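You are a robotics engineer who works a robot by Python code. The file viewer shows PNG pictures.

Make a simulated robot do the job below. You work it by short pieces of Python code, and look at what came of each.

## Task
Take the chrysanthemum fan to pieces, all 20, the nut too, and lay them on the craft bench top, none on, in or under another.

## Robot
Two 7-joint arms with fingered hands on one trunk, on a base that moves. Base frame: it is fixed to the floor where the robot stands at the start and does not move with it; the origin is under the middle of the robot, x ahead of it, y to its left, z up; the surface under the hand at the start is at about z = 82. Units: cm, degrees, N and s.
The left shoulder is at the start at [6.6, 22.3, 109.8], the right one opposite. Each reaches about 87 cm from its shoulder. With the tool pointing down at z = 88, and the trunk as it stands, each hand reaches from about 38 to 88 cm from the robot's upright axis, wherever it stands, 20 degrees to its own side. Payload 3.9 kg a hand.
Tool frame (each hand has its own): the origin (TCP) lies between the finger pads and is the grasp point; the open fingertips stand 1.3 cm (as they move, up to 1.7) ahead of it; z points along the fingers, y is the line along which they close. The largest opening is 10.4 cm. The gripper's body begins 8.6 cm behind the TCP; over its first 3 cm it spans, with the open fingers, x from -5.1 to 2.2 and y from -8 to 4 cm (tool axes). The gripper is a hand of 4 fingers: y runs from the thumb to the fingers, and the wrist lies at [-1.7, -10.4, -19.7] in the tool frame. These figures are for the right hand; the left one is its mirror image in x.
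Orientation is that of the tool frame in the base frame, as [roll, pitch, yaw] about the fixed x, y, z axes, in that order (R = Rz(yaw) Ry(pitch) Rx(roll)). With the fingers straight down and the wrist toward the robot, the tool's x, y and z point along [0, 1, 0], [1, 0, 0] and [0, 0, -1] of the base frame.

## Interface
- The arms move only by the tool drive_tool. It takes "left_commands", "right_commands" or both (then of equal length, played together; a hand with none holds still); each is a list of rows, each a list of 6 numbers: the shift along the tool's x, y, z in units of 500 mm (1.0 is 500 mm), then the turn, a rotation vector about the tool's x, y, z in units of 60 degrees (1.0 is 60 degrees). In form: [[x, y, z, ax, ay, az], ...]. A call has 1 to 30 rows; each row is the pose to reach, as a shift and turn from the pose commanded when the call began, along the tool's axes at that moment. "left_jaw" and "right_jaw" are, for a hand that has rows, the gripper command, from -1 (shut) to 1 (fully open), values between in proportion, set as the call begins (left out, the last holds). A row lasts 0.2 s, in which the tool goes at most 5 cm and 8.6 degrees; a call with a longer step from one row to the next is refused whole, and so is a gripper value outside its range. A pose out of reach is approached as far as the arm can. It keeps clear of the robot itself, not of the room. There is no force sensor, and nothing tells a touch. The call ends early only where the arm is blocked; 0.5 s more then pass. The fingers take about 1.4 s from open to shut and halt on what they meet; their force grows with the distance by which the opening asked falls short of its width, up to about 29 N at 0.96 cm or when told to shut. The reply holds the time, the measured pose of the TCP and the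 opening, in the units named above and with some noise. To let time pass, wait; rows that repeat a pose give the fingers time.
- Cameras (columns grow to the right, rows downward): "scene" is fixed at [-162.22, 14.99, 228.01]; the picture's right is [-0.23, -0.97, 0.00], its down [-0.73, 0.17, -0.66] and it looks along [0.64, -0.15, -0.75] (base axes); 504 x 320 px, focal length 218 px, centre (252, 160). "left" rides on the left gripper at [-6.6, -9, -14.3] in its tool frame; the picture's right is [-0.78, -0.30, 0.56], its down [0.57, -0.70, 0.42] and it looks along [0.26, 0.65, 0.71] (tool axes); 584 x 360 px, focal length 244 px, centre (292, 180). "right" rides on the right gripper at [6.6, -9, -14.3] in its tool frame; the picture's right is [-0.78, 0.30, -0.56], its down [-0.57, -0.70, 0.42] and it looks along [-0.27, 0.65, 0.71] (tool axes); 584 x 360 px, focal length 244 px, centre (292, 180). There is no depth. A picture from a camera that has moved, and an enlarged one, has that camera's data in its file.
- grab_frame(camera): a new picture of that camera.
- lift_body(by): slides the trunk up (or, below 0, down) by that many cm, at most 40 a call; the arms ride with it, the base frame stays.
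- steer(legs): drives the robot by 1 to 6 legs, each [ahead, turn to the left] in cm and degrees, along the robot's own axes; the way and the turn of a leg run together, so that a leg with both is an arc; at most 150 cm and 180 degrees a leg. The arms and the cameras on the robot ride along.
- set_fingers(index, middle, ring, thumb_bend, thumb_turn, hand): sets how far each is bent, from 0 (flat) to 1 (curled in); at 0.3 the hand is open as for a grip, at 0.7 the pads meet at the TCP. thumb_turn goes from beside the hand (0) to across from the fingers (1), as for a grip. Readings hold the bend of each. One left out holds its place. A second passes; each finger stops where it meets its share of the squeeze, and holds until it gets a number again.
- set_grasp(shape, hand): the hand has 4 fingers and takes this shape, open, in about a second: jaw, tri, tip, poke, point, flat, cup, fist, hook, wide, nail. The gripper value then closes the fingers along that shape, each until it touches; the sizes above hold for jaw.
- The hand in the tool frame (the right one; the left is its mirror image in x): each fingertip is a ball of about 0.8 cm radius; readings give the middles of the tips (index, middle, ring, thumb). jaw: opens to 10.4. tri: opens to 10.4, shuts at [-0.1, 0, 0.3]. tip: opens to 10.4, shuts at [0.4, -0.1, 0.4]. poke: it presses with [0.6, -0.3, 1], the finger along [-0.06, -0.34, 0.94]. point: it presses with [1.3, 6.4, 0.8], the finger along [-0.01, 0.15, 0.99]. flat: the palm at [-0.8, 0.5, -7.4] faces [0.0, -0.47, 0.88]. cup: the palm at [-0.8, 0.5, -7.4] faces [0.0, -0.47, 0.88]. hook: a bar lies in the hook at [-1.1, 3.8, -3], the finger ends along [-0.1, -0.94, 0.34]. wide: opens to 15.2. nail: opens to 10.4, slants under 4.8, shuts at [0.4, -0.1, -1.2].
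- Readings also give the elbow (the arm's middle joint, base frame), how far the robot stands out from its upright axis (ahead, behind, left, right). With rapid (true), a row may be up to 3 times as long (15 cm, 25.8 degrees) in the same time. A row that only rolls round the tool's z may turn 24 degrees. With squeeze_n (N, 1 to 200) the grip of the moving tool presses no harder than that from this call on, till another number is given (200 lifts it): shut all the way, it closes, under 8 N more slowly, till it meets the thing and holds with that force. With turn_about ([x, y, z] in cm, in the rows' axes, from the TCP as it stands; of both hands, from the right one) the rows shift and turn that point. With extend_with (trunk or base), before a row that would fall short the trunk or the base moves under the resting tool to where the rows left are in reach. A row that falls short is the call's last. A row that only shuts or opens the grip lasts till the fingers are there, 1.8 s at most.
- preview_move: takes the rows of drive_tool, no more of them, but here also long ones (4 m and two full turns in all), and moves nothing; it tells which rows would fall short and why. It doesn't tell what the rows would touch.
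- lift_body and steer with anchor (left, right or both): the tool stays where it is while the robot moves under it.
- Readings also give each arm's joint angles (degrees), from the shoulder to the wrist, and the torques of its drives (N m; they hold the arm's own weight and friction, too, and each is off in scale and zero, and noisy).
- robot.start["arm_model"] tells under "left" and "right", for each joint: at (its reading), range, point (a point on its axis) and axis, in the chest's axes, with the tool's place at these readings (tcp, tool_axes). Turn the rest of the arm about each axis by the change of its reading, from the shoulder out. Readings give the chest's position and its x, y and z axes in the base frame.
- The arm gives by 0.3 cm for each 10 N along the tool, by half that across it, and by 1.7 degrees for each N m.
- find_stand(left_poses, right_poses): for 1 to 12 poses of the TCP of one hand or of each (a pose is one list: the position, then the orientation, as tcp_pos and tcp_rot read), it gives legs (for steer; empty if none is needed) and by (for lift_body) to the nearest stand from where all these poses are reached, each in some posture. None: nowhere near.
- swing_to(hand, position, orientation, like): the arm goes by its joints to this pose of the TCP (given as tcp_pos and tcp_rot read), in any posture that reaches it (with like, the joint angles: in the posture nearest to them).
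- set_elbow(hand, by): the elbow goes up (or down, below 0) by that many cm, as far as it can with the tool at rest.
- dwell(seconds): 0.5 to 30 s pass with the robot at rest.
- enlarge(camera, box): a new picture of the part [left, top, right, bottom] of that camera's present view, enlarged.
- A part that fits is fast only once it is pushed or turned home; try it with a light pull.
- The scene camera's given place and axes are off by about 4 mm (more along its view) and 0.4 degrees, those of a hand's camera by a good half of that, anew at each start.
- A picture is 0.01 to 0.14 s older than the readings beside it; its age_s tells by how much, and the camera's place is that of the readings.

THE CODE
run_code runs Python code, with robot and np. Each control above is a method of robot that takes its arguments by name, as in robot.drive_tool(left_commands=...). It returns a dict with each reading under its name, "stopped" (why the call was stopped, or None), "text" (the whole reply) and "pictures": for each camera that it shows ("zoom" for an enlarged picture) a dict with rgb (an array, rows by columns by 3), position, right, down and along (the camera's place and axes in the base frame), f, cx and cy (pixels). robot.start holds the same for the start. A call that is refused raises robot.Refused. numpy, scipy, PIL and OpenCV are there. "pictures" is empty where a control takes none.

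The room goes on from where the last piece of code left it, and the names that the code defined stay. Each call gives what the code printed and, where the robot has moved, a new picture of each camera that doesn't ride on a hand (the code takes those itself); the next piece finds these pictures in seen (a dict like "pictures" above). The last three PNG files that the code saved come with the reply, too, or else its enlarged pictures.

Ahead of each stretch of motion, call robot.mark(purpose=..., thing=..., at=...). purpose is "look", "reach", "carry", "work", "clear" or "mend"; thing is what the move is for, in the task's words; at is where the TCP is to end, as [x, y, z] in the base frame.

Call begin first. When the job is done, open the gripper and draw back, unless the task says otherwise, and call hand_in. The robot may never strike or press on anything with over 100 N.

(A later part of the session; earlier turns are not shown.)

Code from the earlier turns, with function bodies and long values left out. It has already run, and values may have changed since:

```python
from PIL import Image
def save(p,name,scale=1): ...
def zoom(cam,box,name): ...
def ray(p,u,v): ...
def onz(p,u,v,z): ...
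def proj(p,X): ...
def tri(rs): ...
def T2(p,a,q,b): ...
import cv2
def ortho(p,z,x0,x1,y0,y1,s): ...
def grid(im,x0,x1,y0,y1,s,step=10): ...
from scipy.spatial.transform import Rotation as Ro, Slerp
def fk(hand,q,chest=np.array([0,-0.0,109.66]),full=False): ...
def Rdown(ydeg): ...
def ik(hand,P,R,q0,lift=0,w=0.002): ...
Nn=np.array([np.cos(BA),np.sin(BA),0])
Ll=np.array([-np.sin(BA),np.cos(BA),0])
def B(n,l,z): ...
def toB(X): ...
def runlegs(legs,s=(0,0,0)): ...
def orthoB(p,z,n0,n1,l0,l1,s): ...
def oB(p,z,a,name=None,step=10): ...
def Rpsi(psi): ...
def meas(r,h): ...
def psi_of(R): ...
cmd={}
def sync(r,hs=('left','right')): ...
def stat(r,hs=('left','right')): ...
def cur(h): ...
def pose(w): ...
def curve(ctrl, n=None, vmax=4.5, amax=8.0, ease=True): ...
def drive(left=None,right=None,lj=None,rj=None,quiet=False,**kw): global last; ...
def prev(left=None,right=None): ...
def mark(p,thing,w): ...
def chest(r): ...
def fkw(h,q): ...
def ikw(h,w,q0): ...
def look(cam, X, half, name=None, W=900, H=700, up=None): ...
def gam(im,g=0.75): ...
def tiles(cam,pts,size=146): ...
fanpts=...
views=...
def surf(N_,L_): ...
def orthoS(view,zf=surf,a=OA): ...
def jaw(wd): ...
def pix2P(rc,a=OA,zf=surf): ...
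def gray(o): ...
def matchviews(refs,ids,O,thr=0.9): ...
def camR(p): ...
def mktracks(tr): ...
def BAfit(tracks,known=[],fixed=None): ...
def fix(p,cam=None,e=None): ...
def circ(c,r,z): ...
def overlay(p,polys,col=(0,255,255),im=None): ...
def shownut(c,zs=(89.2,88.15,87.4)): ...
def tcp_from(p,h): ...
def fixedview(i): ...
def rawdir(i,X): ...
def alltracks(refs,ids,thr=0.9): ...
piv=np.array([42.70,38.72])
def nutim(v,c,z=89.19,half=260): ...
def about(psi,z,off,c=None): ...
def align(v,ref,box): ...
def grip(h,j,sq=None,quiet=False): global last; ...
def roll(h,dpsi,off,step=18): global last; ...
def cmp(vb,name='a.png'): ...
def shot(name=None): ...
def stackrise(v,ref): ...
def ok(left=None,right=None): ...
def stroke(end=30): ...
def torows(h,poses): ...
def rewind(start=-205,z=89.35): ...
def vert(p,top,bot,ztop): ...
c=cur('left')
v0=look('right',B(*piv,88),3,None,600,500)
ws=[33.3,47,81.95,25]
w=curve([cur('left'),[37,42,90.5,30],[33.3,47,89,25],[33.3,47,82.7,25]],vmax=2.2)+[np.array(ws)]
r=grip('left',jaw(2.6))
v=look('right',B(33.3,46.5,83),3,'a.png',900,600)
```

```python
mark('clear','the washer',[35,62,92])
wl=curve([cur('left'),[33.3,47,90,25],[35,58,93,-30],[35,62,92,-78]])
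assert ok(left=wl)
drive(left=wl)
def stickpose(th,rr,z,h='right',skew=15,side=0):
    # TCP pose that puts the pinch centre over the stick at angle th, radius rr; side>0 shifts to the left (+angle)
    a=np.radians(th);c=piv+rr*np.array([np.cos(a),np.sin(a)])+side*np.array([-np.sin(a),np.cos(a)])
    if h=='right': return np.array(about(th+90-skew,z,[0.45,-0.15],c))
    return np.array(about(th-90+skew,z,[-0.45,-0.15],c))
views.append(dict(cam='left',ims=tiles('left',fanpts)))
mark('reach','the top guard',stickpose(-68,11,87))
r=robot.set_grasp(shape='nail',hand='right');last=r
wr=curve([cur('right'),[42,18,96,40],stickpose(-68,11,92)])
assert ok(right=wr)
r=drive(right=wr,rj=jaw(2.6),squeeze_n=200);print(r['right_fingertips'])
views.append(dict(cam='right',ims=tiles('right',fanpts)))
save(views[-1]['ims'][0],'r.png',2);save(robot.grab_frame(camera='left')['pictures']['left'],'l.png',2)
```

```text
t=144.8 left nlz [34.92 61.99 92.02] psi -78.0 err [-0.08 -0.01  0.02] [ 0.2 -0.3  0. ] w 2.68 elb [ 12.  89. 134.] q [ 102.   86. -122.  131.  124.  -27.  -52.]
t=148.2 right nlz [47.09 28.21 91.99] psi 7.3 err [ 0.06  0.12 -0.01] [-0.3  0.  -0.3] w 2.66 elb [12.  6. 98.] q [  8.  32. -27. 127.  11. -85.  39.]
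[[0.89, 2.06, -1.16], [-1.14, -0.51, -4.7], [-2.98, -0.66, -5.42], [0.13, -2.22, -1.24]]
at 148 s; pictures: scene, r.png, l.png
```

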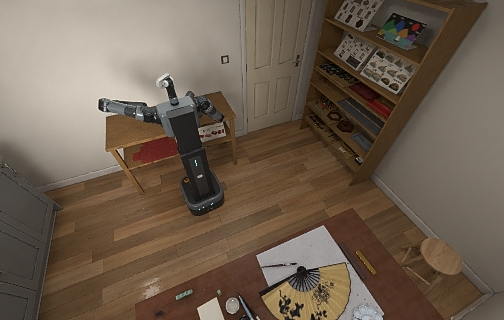

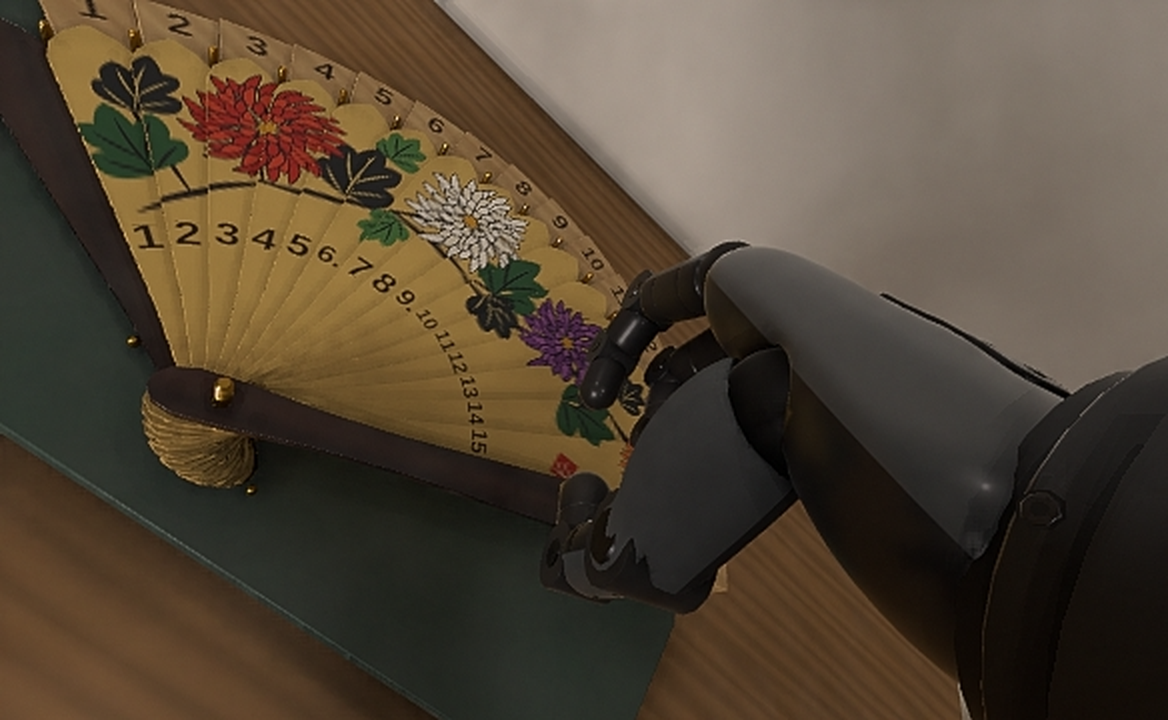

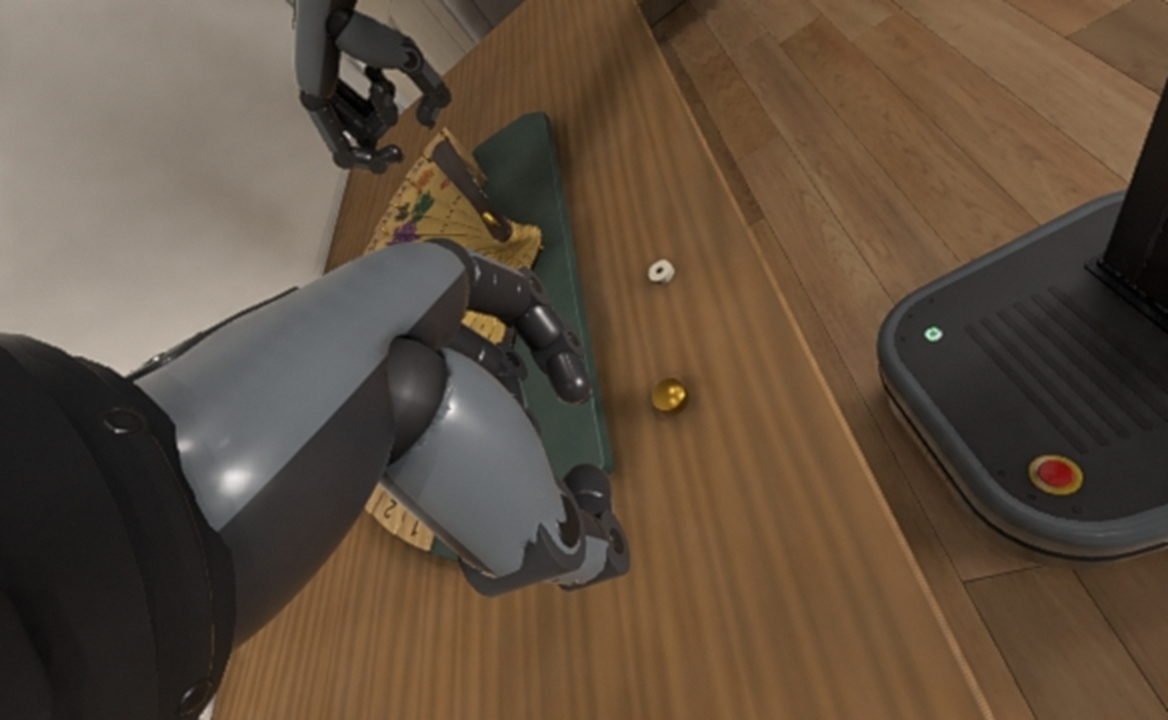

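```python
def stickortho(ims,th,z,r0=-3,r1=23,wd=3.5,s=45,c=None):
    c=piv if c is None else c
    a=np.radians(th);u=np.array([np.cos(a),np.sin(a)]);v=np.array([-np.sin(a),np.cos(a)])
    rs=r0+(np.arange(int((r1-r0)*s))+.5)/s;vs=wd-(np.arange(int(2*wd*s))+.5)/s
    V,Rr=np.meshgrid(vs,rs,indexing='ij');NL=c+Rr[...,None]*u+V[...,None]*v
    P=NL[...,:1]*Nn+NL[...,1:]*Ll;P[...,2]=z
    out=np.zeros(P.shape,np.uint8)
    for p in ims:
        uv=proj(p,P).astype(np.float32)-.5;h,w=p['rgb'].shape[:2]
        okk=(uv[...,0]>1)&(uv[...,0]<w-2)&(uv[...,1]>1)&(uv[...,1]<h-2)&(((P-p['position'])@p['along'])>0)
        im=cv2.remap(np.asarray(p['rgb']).astype(np.uint8),uv[...,0],uv[...,1],cv2.INTER_CUBIC);out[okk]=im[okk]
    out=gam(out,.6)
    for rr in range(int(np.ceil(r0)),int(r1)+1):
        for vv in range(-int(wd),int(wd)+1): cv2.drawMarker(out,(int((rr-r0)*s),int((wd-vv)*s)),(0,255,255) if vv else (255,0,0),cv2.MARKER_CROSS,5,1)
        cv2.putText(out,str(rr),(int((rr-r0)*s),12),0,.4,(0,255,255))
    return out
im=np.vstack([stickortho(fixedview(i)['ims'],-68,87.5) for i in (4,7,6)]);Image.fromarray(im).save('a.png')
Pr,Rr_=meas(last,'right')
v=look('left',Pr+[0,0,-1],6,'b.png',1000,900)
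```

```text
at 148 s; pictures: a.png, b.png
```

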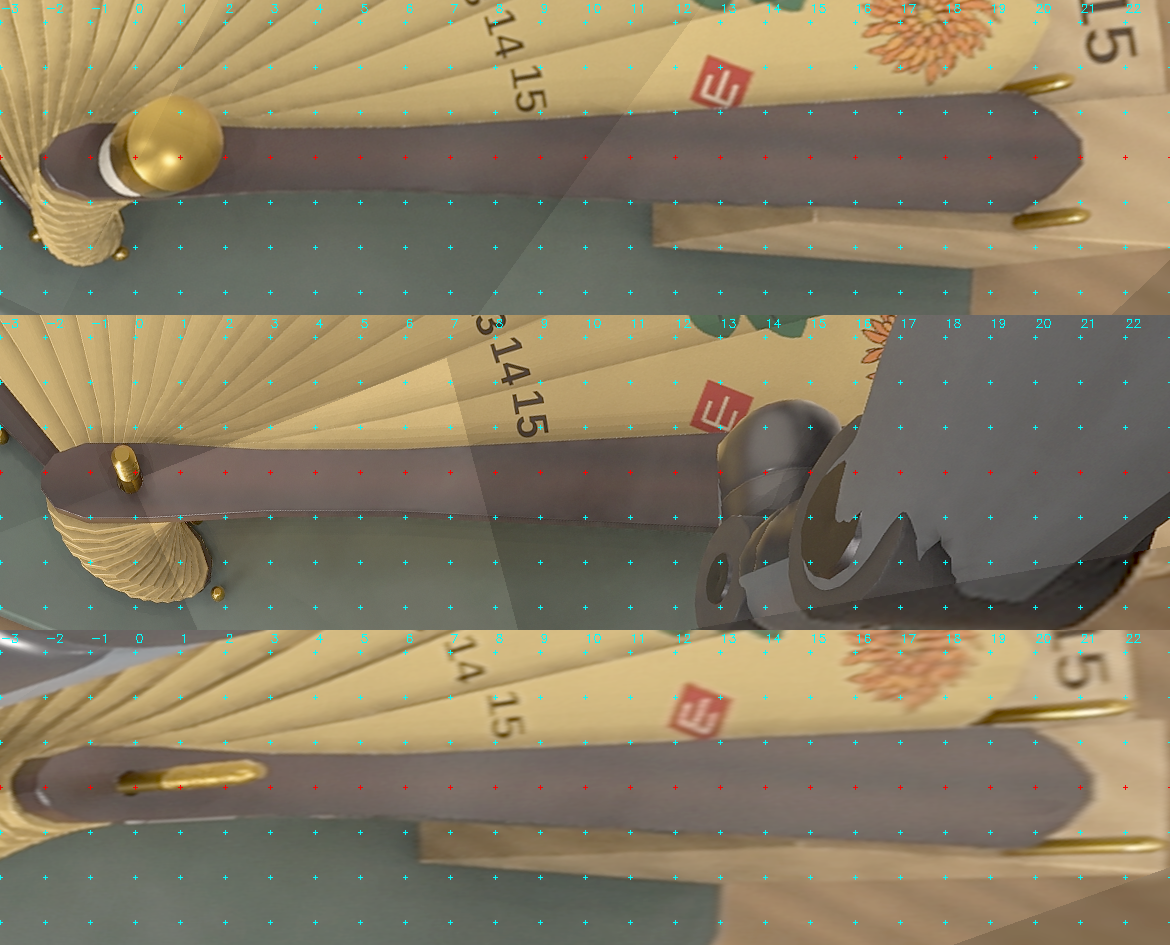

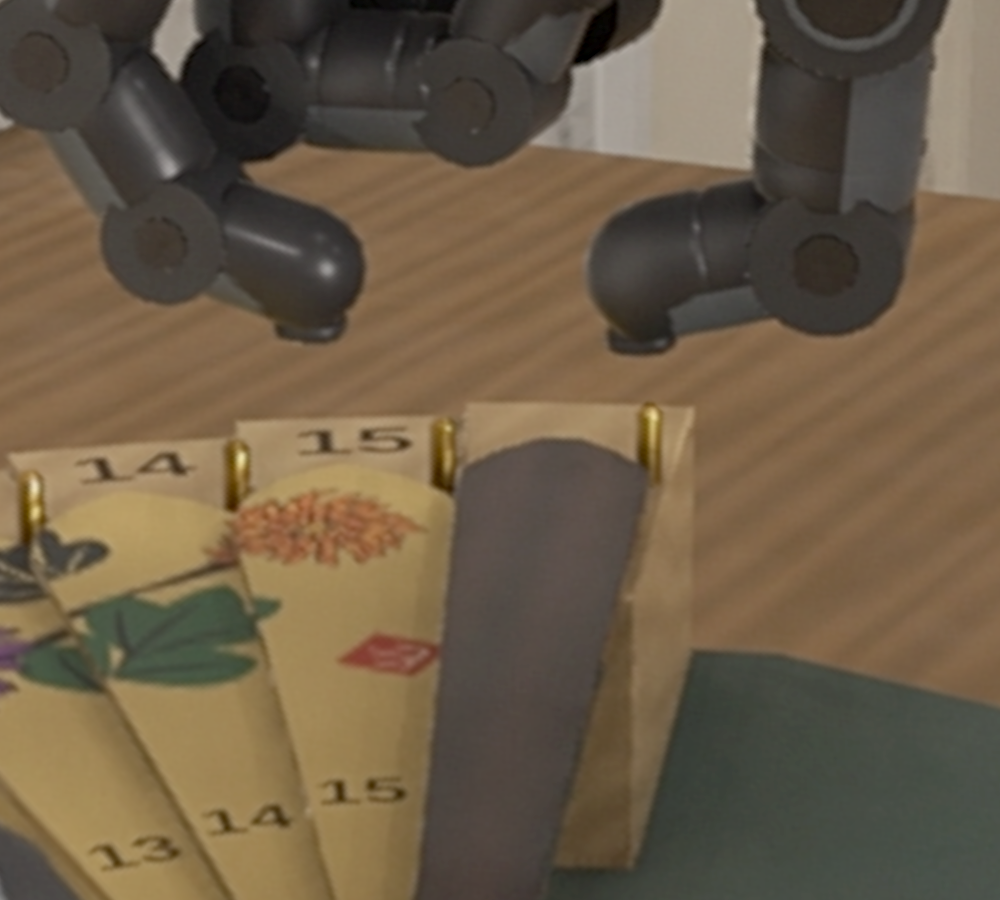

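```python
tg=stickpose(-68,10.7,87.25,side=-0.05)
r=drive(right=curve([cur('right'),tg+[0,0,1.5,0],tg],vmax=1.5),rj=jaw(2.25));print(r['right_fingertips'])
def pinchpt(h,z=-0.3):
    P,R=meas(last,h);return P+R@np.array([0.45 if h=='right' else -0.45,-0.15,z])
v=look('left',pinchpt('right'),3.5,'a.png',1000,600);vc=look('right',pinchpt('right'),3.5,'b.png',900,700)
```

```text
t=149.6 right nlz [46.97 28.3  87.02] psi 7.2 err [ 0.1  -0.06 -0.23] [-0.1 -0.2 -0.2] w 2.34 elb [10.  6. 97.] q [  4.  32. -30. 122.   7. -78.  40.]
[[0.94, 1.82, -1.19], [-1.14, -0.51, -4.7], [-2.98, -0.66, -5.42], [-0.04, -2.02, -1.34]]
at 150 s; pictures: scene, a.png, b.png
```

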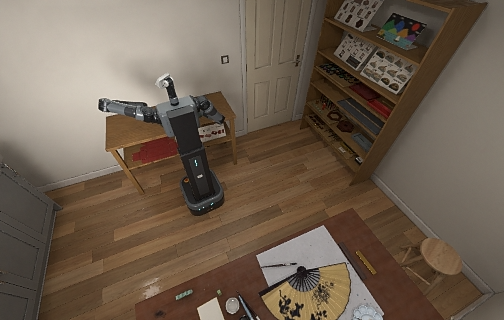

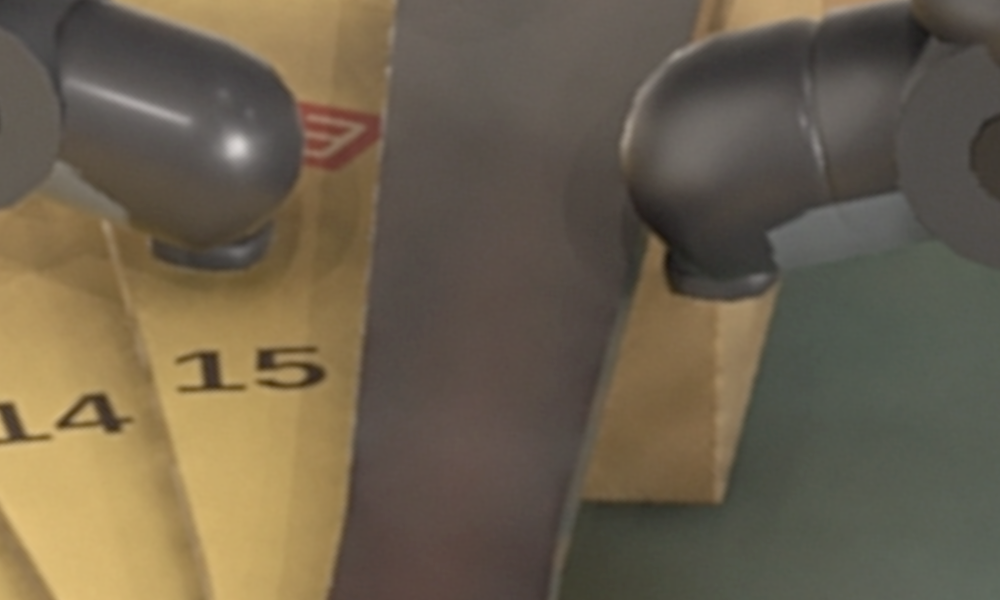

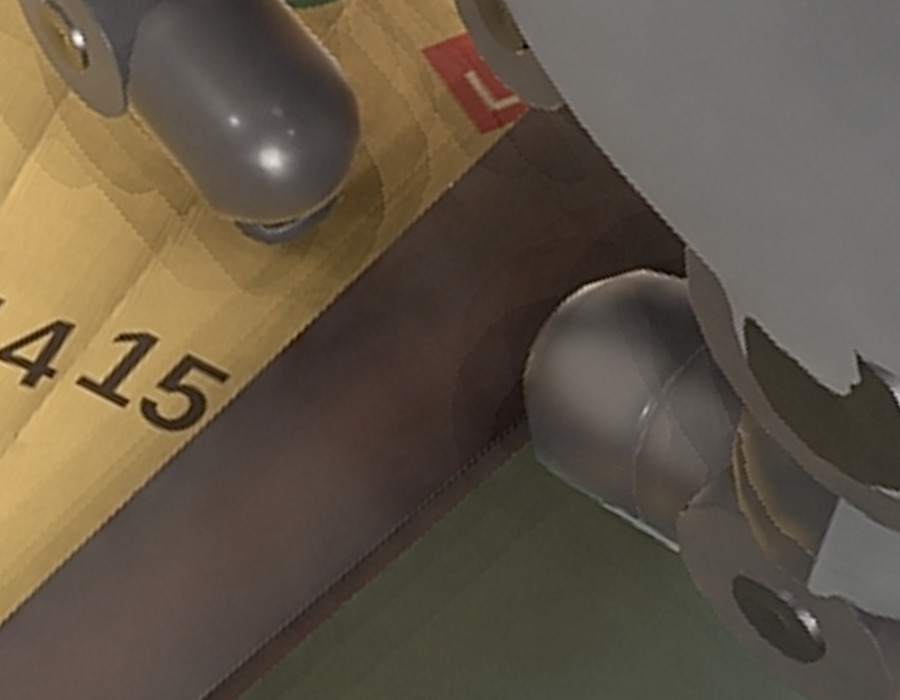

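```python
def rs(X,th):
    a=np.radians(th);d=toB(X)[...,:2]-piv;return np.stack([d@[np.cos(a),np.sin(a)],d@[-np.sin(a),np.cos(a)]],-1)
pl,pr=fix(v),fix(vc)
tl=onz(pl,252,368,87.14);tr_=onz(pr,157,383,87.14);print(rs(tl,-68),rs(tr_,-68))
for h in (0,0.1,0.2,0.3):
    print(h,rs(onz(pl,212,270,87.14+h),-68)-rs(tl,-68),rs(onz(pr,272,243,87.14+h),-68)-rs(tr_,-68))
Xi,e_=tri([ray(pl,192,137),ray(pr,272,132)]);P_,R_=meas(last,'right');print(toB(Xi),e_,toB(P_+R_@np.array(last['right_fingertips'][0])))
Xi,e_=tri([ray(pl,735,152),ray(pr,636,382)]);print(toB(Xi),e_,toB(P_+R_@np.array(last['right_fingertips'][3])))
Xi,e_=tri([ray(pl,252,368),ray(pr,157,383)]);print('text',toB(Xi),e_)
```

```text
[9.18 1.59] [8.92 1.47]
0 [1.7  0.46] [1.61 0.3 ]
0.1 [1.47 0.43] [1.55 0.23]
0.2 [1.23 0.41] [1.5  0.17]
0.3 [1.   0.38] [1.44 0.11]
[48.72 29.41 88.08] [np.float64(0.10806228667961634), np.float64(0.10806228667961677)] [48.65 29.46 88.21]
[45.11 28.18 88.2 ] [np.float64(0.0549292208471857), np.float64(0.05492922084718624)] [44.97 28.01 88.36]
text [47.44 31.02 87.21] [np.float64(0.0670075579814824), np.float64(0.06700755798147935)]
at 150 s; pictures: none, as the robot has not moved
```

```python
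tg=stickpose(-68,10.7,87.08,side=-0.17)
drive(right=[tg])
r=grip('right',-1,5)
v=look('left',pinchpt('right'),3.5,'a.png',1000,600);vc=look('right',pinchpt('right'),3.5,'b.png',900,700)
```

```text
t=150.0 right nlz [46.68 28.31 86.96] psi 7.3 err [-0.08  0.   -0.12] [-0.1 -0.2 -0.3] w 2.34 elb [ 9.  6. 97.] q [  4.  32. -30. 123.   7. -78.  40.]
t=151.4 right nlz [46.71 28.48 87.03] psi 7.3 err [-0.05  0.17 -0.05] [-0.2 -0.1 -0.3] w 1.33 elb [ 9.  6. 97.] q [  4.  32. -30. 123.   7. -78.  40.]
  tips [[0.73, 1.15, -1.14], [-1.08, -0.31, -5.06], [-2.96, -0.67, -5.9], [0.08, -1.57, -1.29]] [0.74, 0.96, 0.98, 0.5, 1.0]
at 152 s; pictures: scene, a.png, b.png
```

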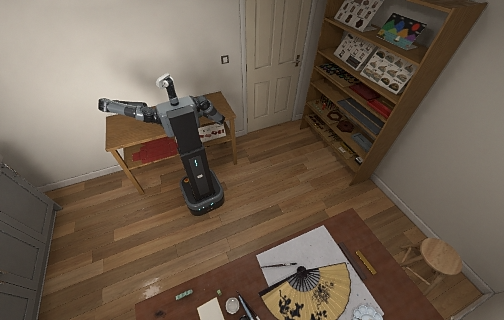

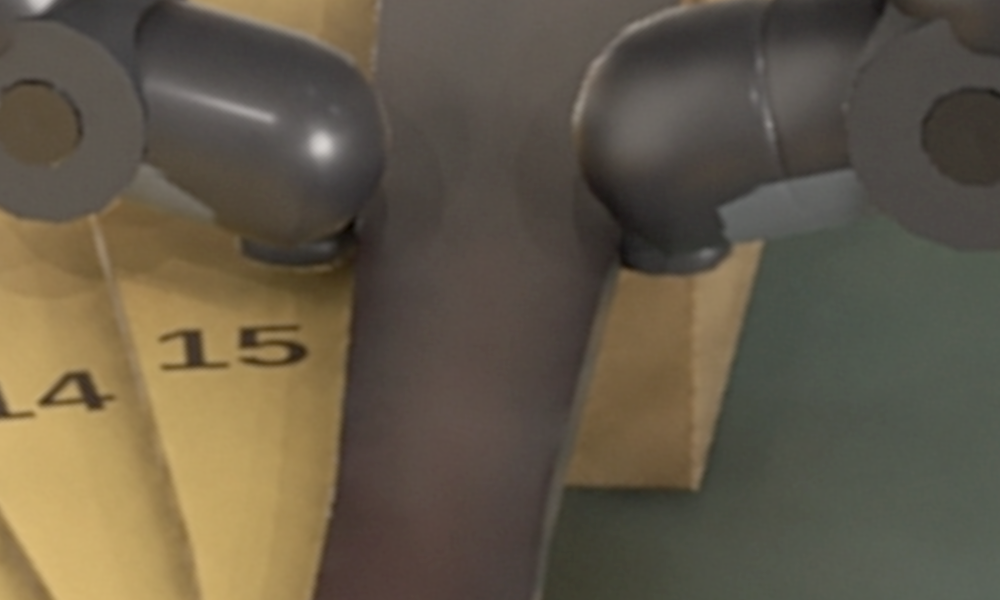

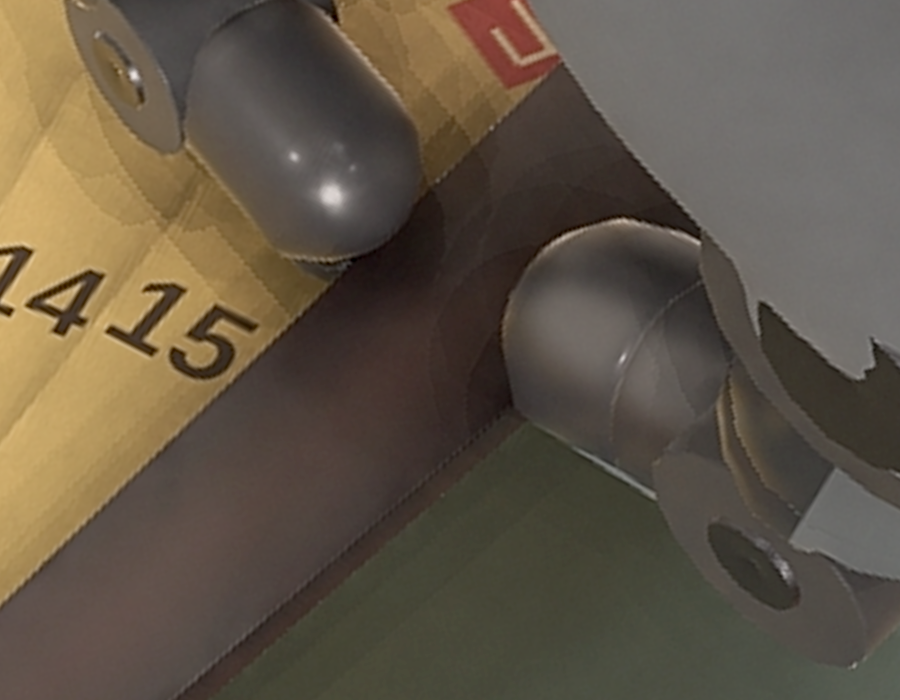

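```python
mark('carry','the top guard',[69,1,82])
c=cur('right');r=drive(right=[c+[0,0,d,0] for d in (0.3,0.8,1.5,2.3,3.0)]);print(r['right_fingertips'])
v=look('left',pinchpt('right'),7,'a.png',1000,800);save(robot.grab_frame(camera='right')['pictures']['right'],'r.png',2)
```

```text
t=153.7 right nlz [46.91 28.43 89.98] psi 7.3 err [ 0.16  0.12 -0.1 ] [-0.2 -0.2 -0.3] w 0.0 elb [10.  6. 97.] q [  6.  32. -28. 126.   9. -82.  39.]
[[0.72, 0.31, -1.16], [-1.09, -0.21, -4.59], [-3.02, -0.69, -5.36], [0.0, -0.72, -1.24]]
at 154 s; pictures: scene, a.png, r.png
```

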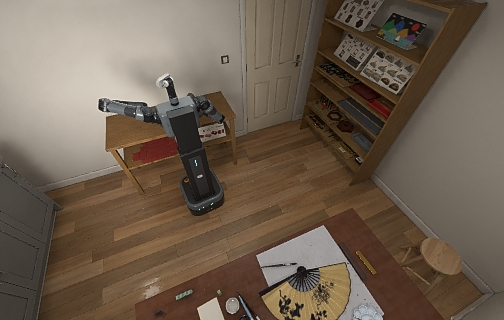

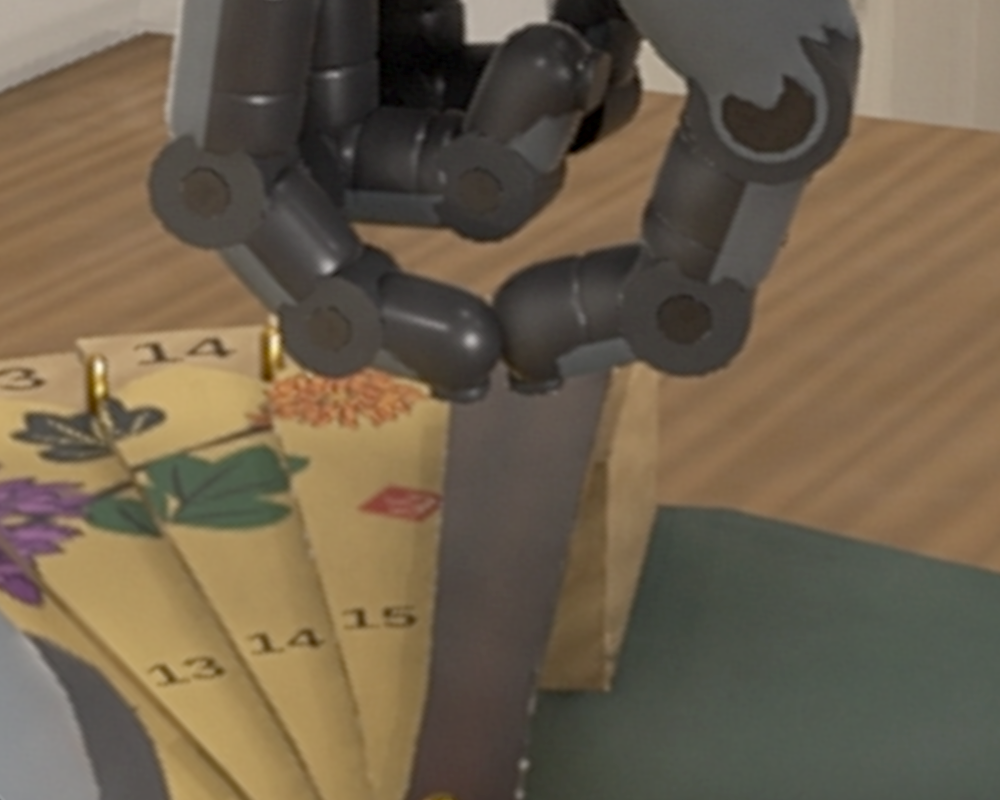

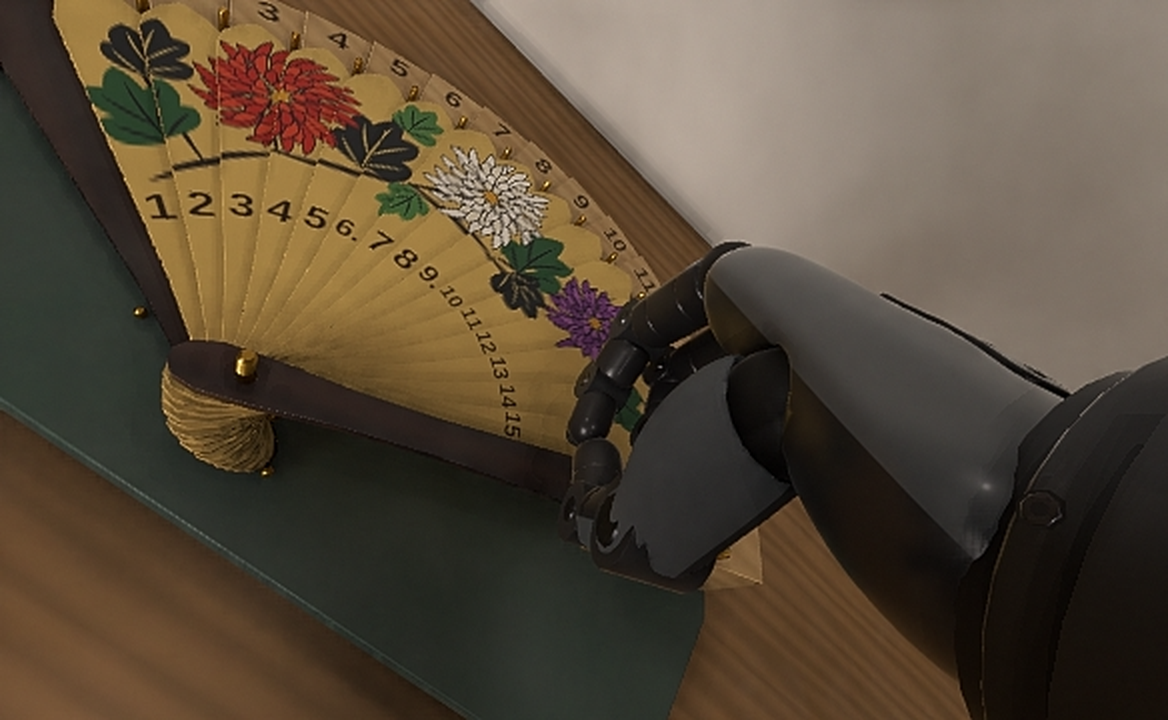

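```python
def pose(w):
    w=np.r_[w,np.zeros(6-len(w))]
    return (B(*w[:3]),Rpsi(w[3])@Ro.from_rotvec(np.radians([w[4],w[5],0])).as_matrix(),w[3])
def cur(h):
    c=cmd[h];v=Ro.from_matrix(Rpsi(c['psi']).T@c['R']).as_rotvec(degrees=True)
    return np.r_[toB(c['P']),c['psi'],v[:2]]
def W(*a):
    w=np.r_[a];return np.r_[w,np.zeros(6-len(w))].astype(float)
def curve(ctrl,n=None,vmax=4.5,amax=8.0,ease=True):
    ctrl=np.array([W(c) for c in ctrl]);t=np.linspace(0,1,401)[:,None]
    from math import comb
    k=len(ctrl)-1;C=sum(comb(k,i)*t**i*(1-t)**(k-i)*ctrl[i] for i in range(k+1))
    d=np.diff(C,axis=0);cost=np.maximum(np.linalg.norm(d[:,:3],axis=1)/vmax,np.linalg.norm(d[:,3:],axis=1)/amax)+1e-9
    s=np.r_[0,np.cumsum(cost)]
    need=int(np.ceil(s[-1]+(1.0 if ease and s[-1]>1 else 0)))
    n=max(n or 0,need,1);w=np.ones(n)
    if ease and n>=3: w[0]=w[-1]=0.5
    u=np.cumsum(w)/w.sum()*s[-1]
    return [np.array([np.interp(x,s,C[:,j]) for j in range(6)]) for x in u]
def up(d): return np.array([0,0,d,0,0,0.])
cmd['right']['P']=cmd['right']['P']+B(0.05,0.08,-0.1)
mark('mend','the top guard',stickpose(-68,10.7,86.7))
grip('right',jaw(2.4),5)
tg=W(stickpose(-68,10.7,86.62,side=-0.15),-6)
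r=drive(right=curve([cur('right'),tg+up(0.5)],vmax=1.2)+[tg]);print(r['right_fingertips'])
v=look('left',pinchpt('right'),3.5,'a.png',1000,600)
```

```text
t=154.6 right nlz [46.9  28.43 89.95] psi 7.3 err [ 0.1   0.04 -0.03] [-0.1 -0.2 -0.3] w 2.35 elb [10.  6. 97.] q [  6.  32. -28. 126.   9. -82.  39.]
  tips [[0.93, 1.84, -1.23], [-1.09, -0.21, -4.59], [-3.02, -0.69, -5.36], [-0.02, -2.1, -1.38]] [0.71, 0.93, 0.95, 0.5, 1.0]
t=155.9 right nlz [46.76 28.28 86.86] psi 7.1 err [-0.01 -0.03  0.24] [ 0.1   0.21 -0.08] w 2.39 elb [ 7.  5. 97.] q [ -1.  32. -30. 124.   0. -70.  41.]
[[0.93, 1.84, -1.23], [-1.09, -0.21, -4.59], [-3.02, -0.69, -5.36], [-0.02, -2.1, -1.38]]
at 156 s; pictures: scene, a.png
```

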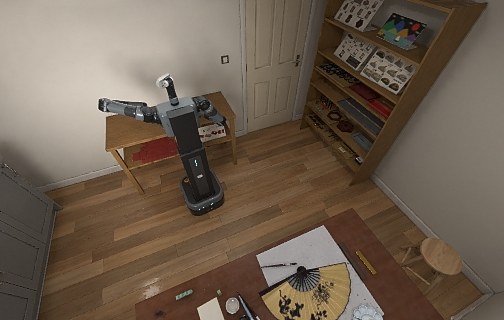

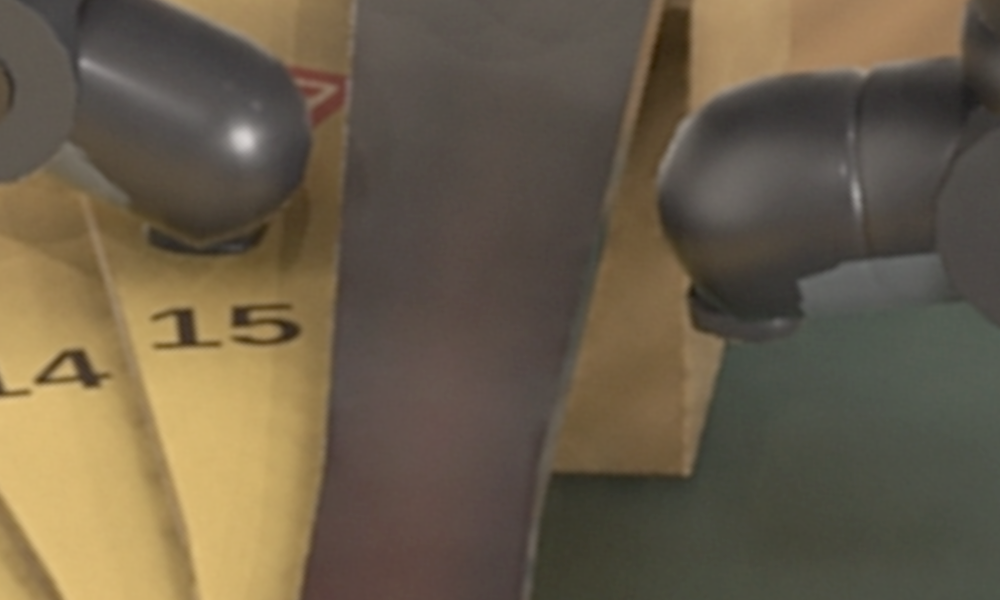

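```python
r=grip('right',-1,5)
v0=look('left',pinchpt('right'),3.5,None,900,450)
mark('carry','the top guard',[69,1,82])
c=cur('right');r=drive(right=[c+up(d) for d in (0.5,1.0)]);print(r['right_fingertips'])
v=look('left',pinchpt('right'),3.5,None,900,450);Image.fromarray(gam(np.vstack([v0['rgb'],v['rgb']]))).save('a.png')
vc=look('right',B(*piv,88),4,'b.png',800,600)
```

```text
t=160.8 right nlz [46.76 28.25 86.89] psi 7.1 err [-0.01 -0.06  0.27] [ 0.1   0.21 -0.08] w 1.18 elb [ 7.  5. 97.] q [ -1.  32. -30. 124.   1. -70.  41.]
  tips [[0.8, 1.15, -1.16], [-1.09, -0.21, -4.59], [-3.02, -0.69, -5.36], [0.06, -1.41, -1.35]] [0.74, 0.93, 0.95, 0.5, 1.0]
t=161.9 right nlz [46.66 28.25 87.75] psi 7.2 err [-0.12 -0.06  0.13] [ 0.1   0.02 -0.2 ] w 0.24 elb [ 7.  5. 97.] q [ -0.  32. -30. 125.   1. -72.  41.]
[[0.79, 0.48, -1.32], [-1.04, -0.27, -5.54], [-2.99, -0.56, -6.21], [0.09, -1.08, -1.47]]
at 162 s; pictures: scene, a.png, b.png
```

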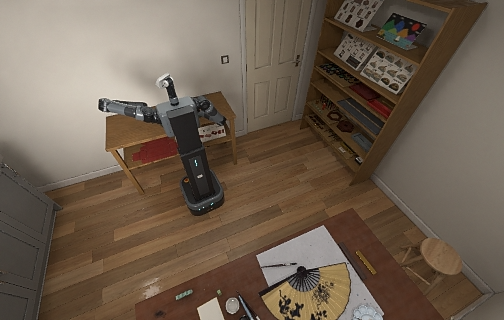

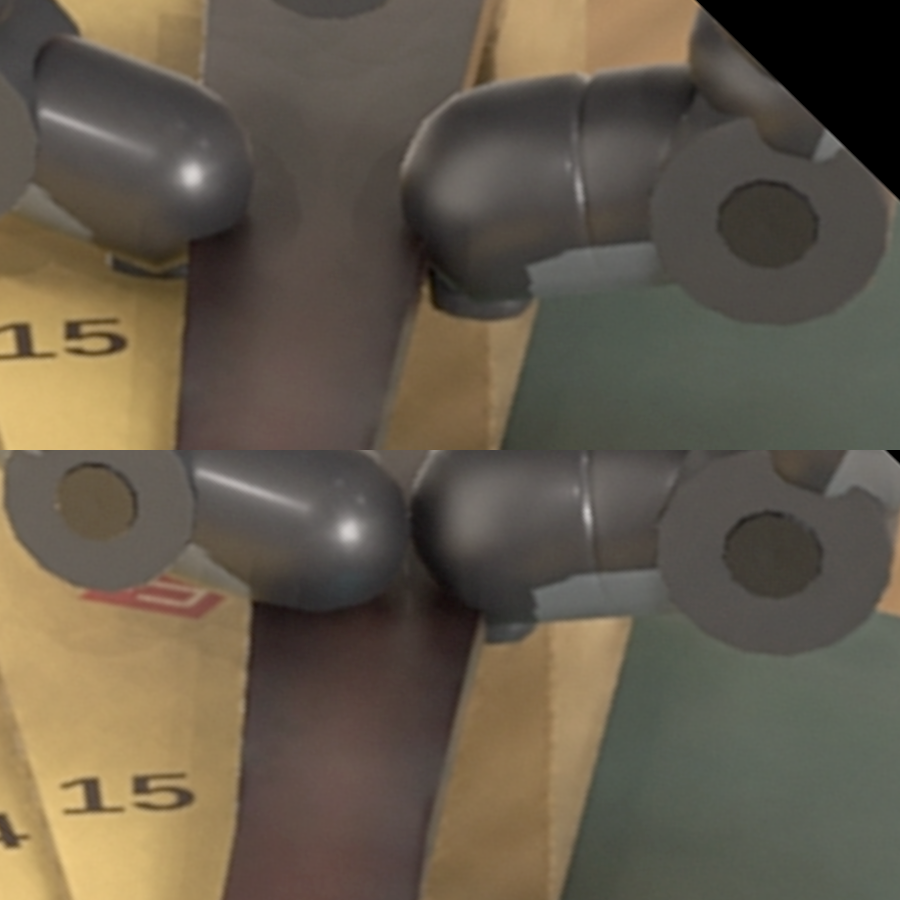

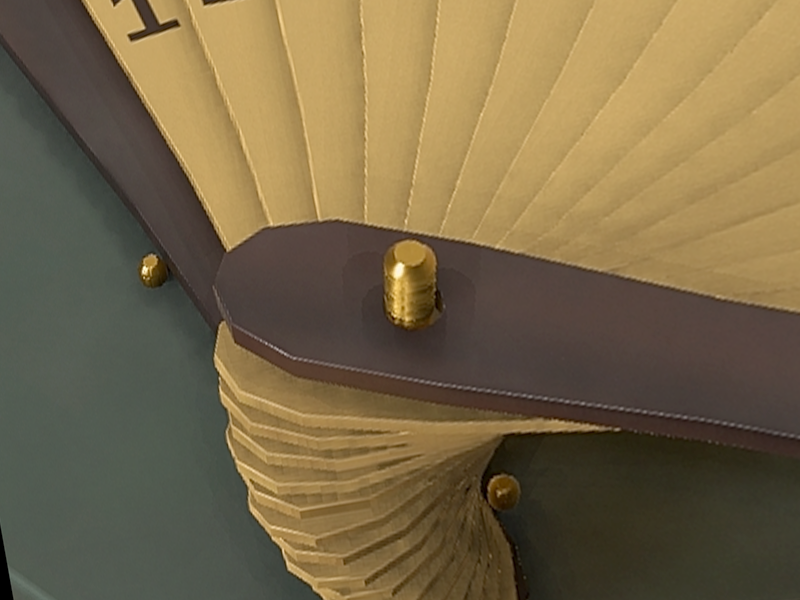

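```python
c=cur('right');r=drive(right=[c+up(d) for d in (0.7,1.5,2.3,3.0)]);print(r['right_fingertips'])
v=look('left',pinchpt('right'),9,'a.png',1000,800);save(robot.grab_frame(camera='right')['pictures']['right'],'r.png',2)
```

```text
t=163.3 right nlz [46.67 28.22 90.68] psi 7.2 err [-0.1  -0.1   0.06] [ 0.2   0.12 -0.19] w 0.0 elb [ 8.  6. 97.] q [  2.  32. -28. 128.   4. -77.  40.]
[[0.69, 0.43, -1.19], [-1.04, -0.27, -5.54], [-2.95, -0.45, -6.29], [0.06, -0.77, -1.39]]
at 163 s; pictures: scene, a.png, r.png
```

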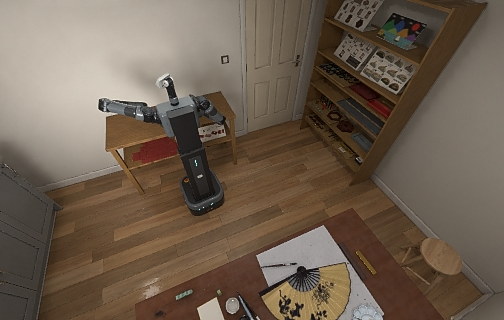

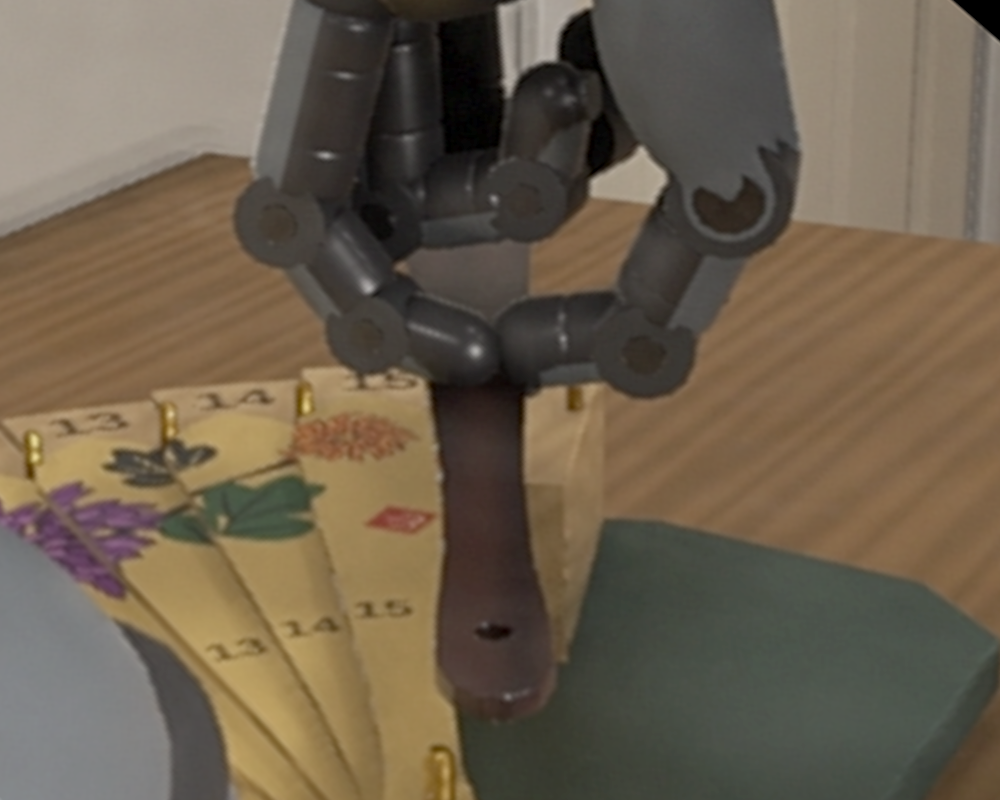

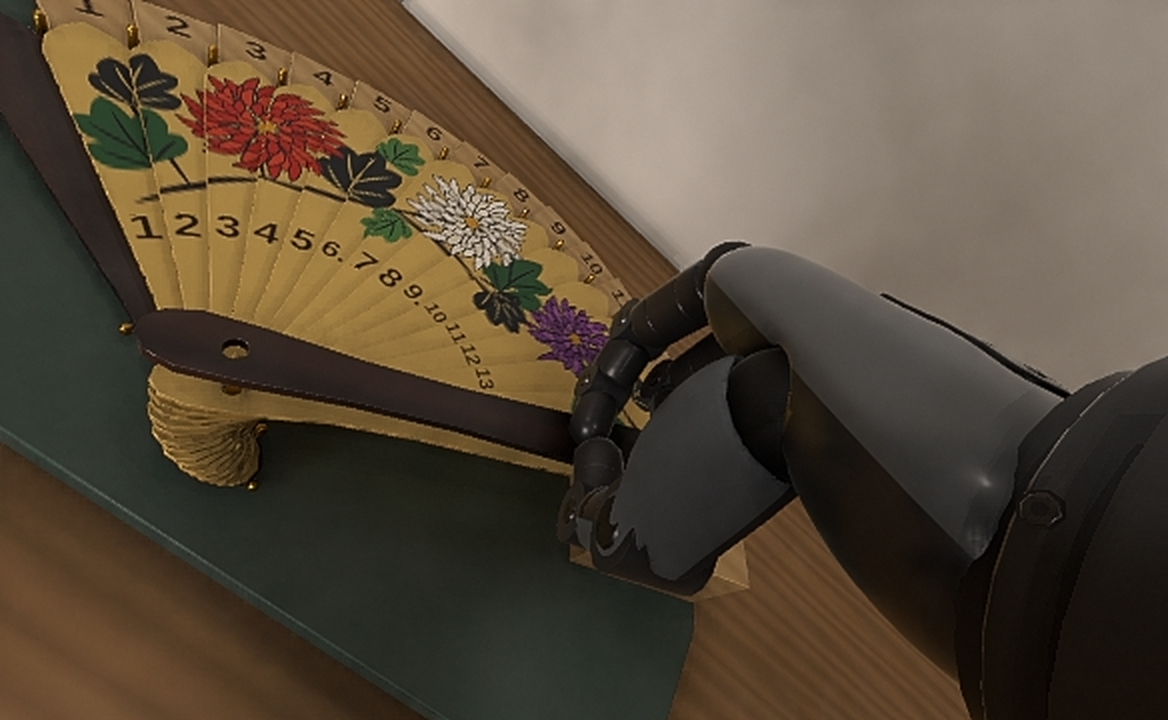

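```python
pR=fix(robot.grab_frame(camera='right')['pictures']['right'],'right')
Xh,e_=tri([ray(fix(v),493,632),ray(pR,236/2,348/2)]);P_,R_=meas(last,'right');print('hole',toB(Xh),e_,'tool',R_.T@(Xh-P_),'pinch',toB(pinchpt('right')))
d=toB(pinchpt('right')-Xh);print('dir',np.degrees(np.arctan2(d[1],d[0])),np.linalg.norm(d[:2]))
def slotpose(n,l,th,z=81.8,h='right',skew=15,roll=-2):
    if h=='right': return W(about(th+90-skew,z,[0.45,-0.15],np.array([n,l])),roll)
    return W(about(th-90+skew,z,[-0.45,-0.15],np.array([n,l])),roll)
for n,th in ((68.5,-83),(32.5,-97)):
    s=slotpose(n,-1,th);print(s,ikw('right',s,last['right_joint angles']))
```

```text
hole [41.82 38.31 90.86] [np.float64(0.06256028212164313), np.float64(0.06256028212164302)] tool [10.62 -3.52 -0.52] pinch [46.44 28.64 90.96]
dir -64.46671476167165 10.716295723275405
[68.59 -1.47 81.8  -8.   -2.    0.  ] (array([ 33.24,  40.16, -17.43,  54.14,  36.3 , -46.16,  15.2 ]), np.float64(0.002807228899092505))
[ 32.47  -1.47  81.8  -22.    -2.     0.  ] (array([-40.46,  26.34,   9.09, 129.18,  10.57, -55.43,  31.91]), np.float64(0.0010644836992287233))
at 163 s; pictures: none, as the robot has not moved
```

```python
s=slotpose(68.3,-1,-83,skew=18.3)
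mark('carry','the top guard',s)
c=cur('right')
w=curve([c,(c+s)/2*[1,1,0,1,1,1]+up(93),s+up(12),s+up(0.8)],vmax=4)+[s]
assert ok(right=w)
r=drive(right=w);print(r['right_fingertips'])
vc=look('right',pinchpt('right'),3.5,'a.png',900,700);save(robot.grab_frame(camera='right')['pictures']['right'],'r.png',2)
```

```text
t=166.2 right nlz [68.43 -1.53 81.83] psi -11.2 err [ 0.07 -0.06  0.03] [ 0.    0.2  -0.09] w 0.0 elb [ 23.   5. 104.] q [ 32.  38. -12.  56.  30. -48.  18.]
[[0.69, 0.43, -1.19], [-1.04, -0.27, -5.54], [-2.95, -0.45, -6.29], [0.06, -0.77, -1.39]]
at 166 s; pictures: scene, a.png, r.png
```

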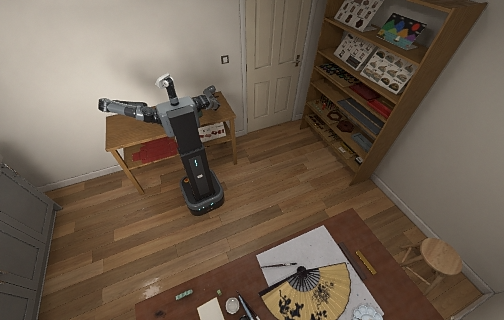

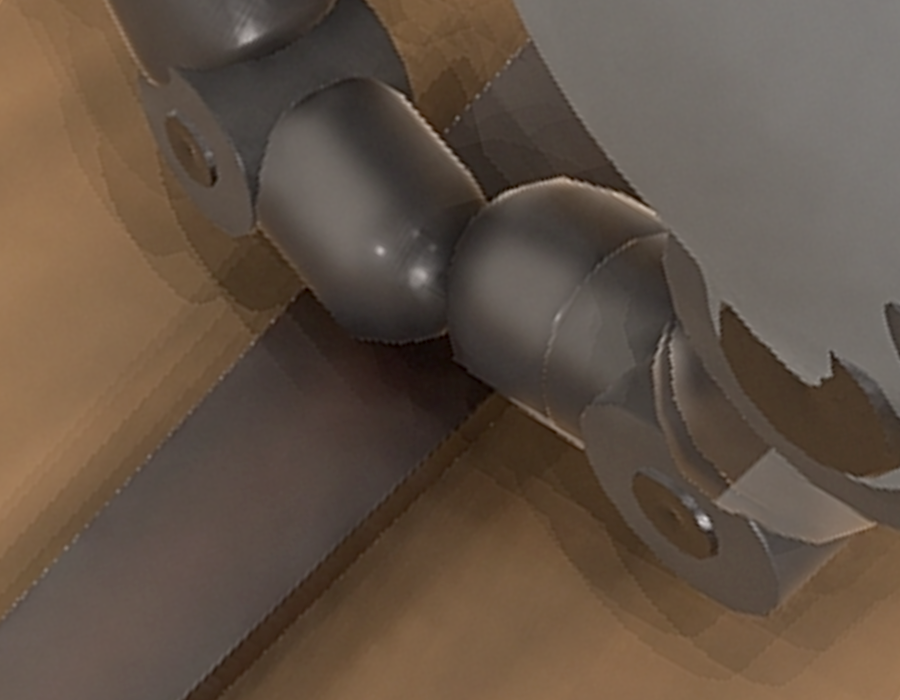

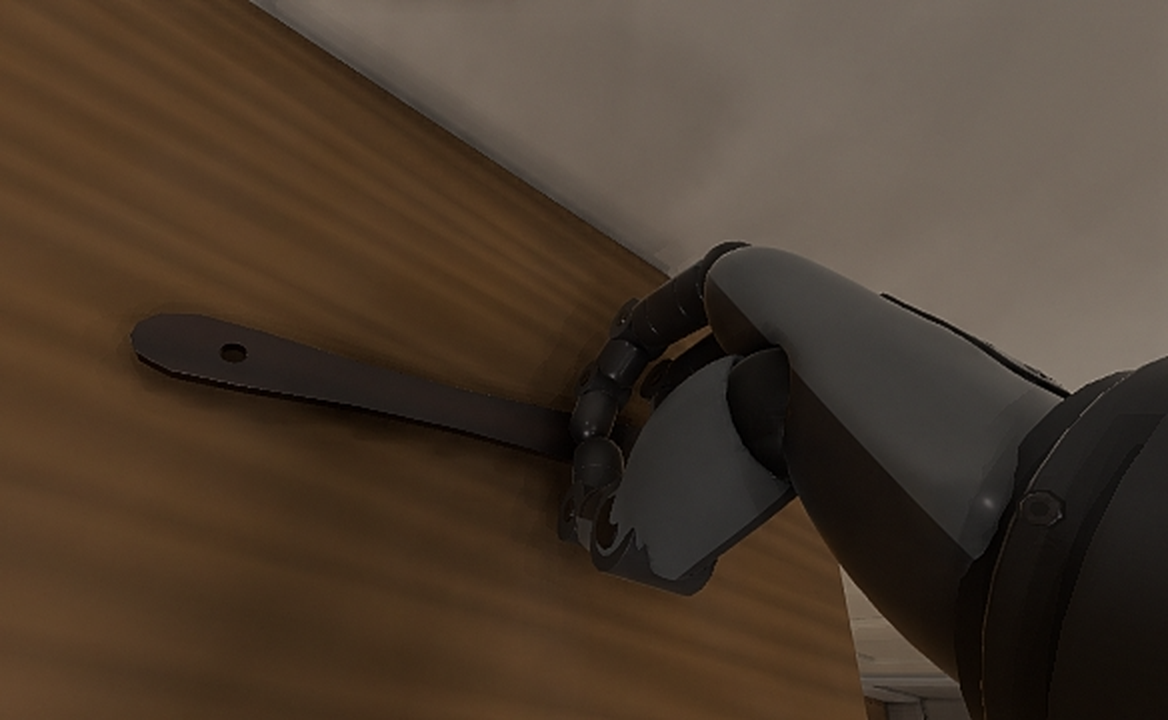

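```python
mark('clear','the top guard',s+up(6))
r=grip('right',jaw(2.7))
vc=look('right',pinchpt('right'),3.5,'a.png',900,700)
def stickpts(th,z,c=None):
    a=np.radians(th);c=piv if c is None else c
    return np.array([B(c[0]+r_*np.cos(a)-s_*np.sin(a),c[1]+r_*np.sin(a)+s_*np.cos(a),z) for r_ in(-3,23) for s_ in(-3,3)])
def ftiles(cam,pts,size=146): return [fix(p,cam) for p in tiles(cam,pts,size)]
hole=np.array([68.3,-1])-10.7*np.array([np.cos(np.radians(-83)),np.sin(np.radians(-83))])
im=np.vstack([stickortho(ftiles('left',stickpts(-59.5,87.15),100),-59.5,87.15),stickortho(ftiles('right',stickpts(-83,82.3,hole)),-83,82.35,c=hole)]);Image.fromarray(im).save('b.png')
```

```text
t=167.2 right nlz [68.4  -1.51 81.83] psi -11.2 err [ 0.04 -0.04  0.03] [ 0.    0.2  -0.09] w 3.13 elb [ 23.   5. 104.] q [ 32.  38. -12.  56.  30. -48.  18.]
  tips [[0.97, 2.34, -1.14], [-1.1, -0.33, -4.63], [-3.02, -0.69, -5.46], [0.04, -2.25, -1.32]] [0.69, 0.93, 0.95, 0.5, 1.0]
at 167 s; pictures: scene, a.png, b.png
```

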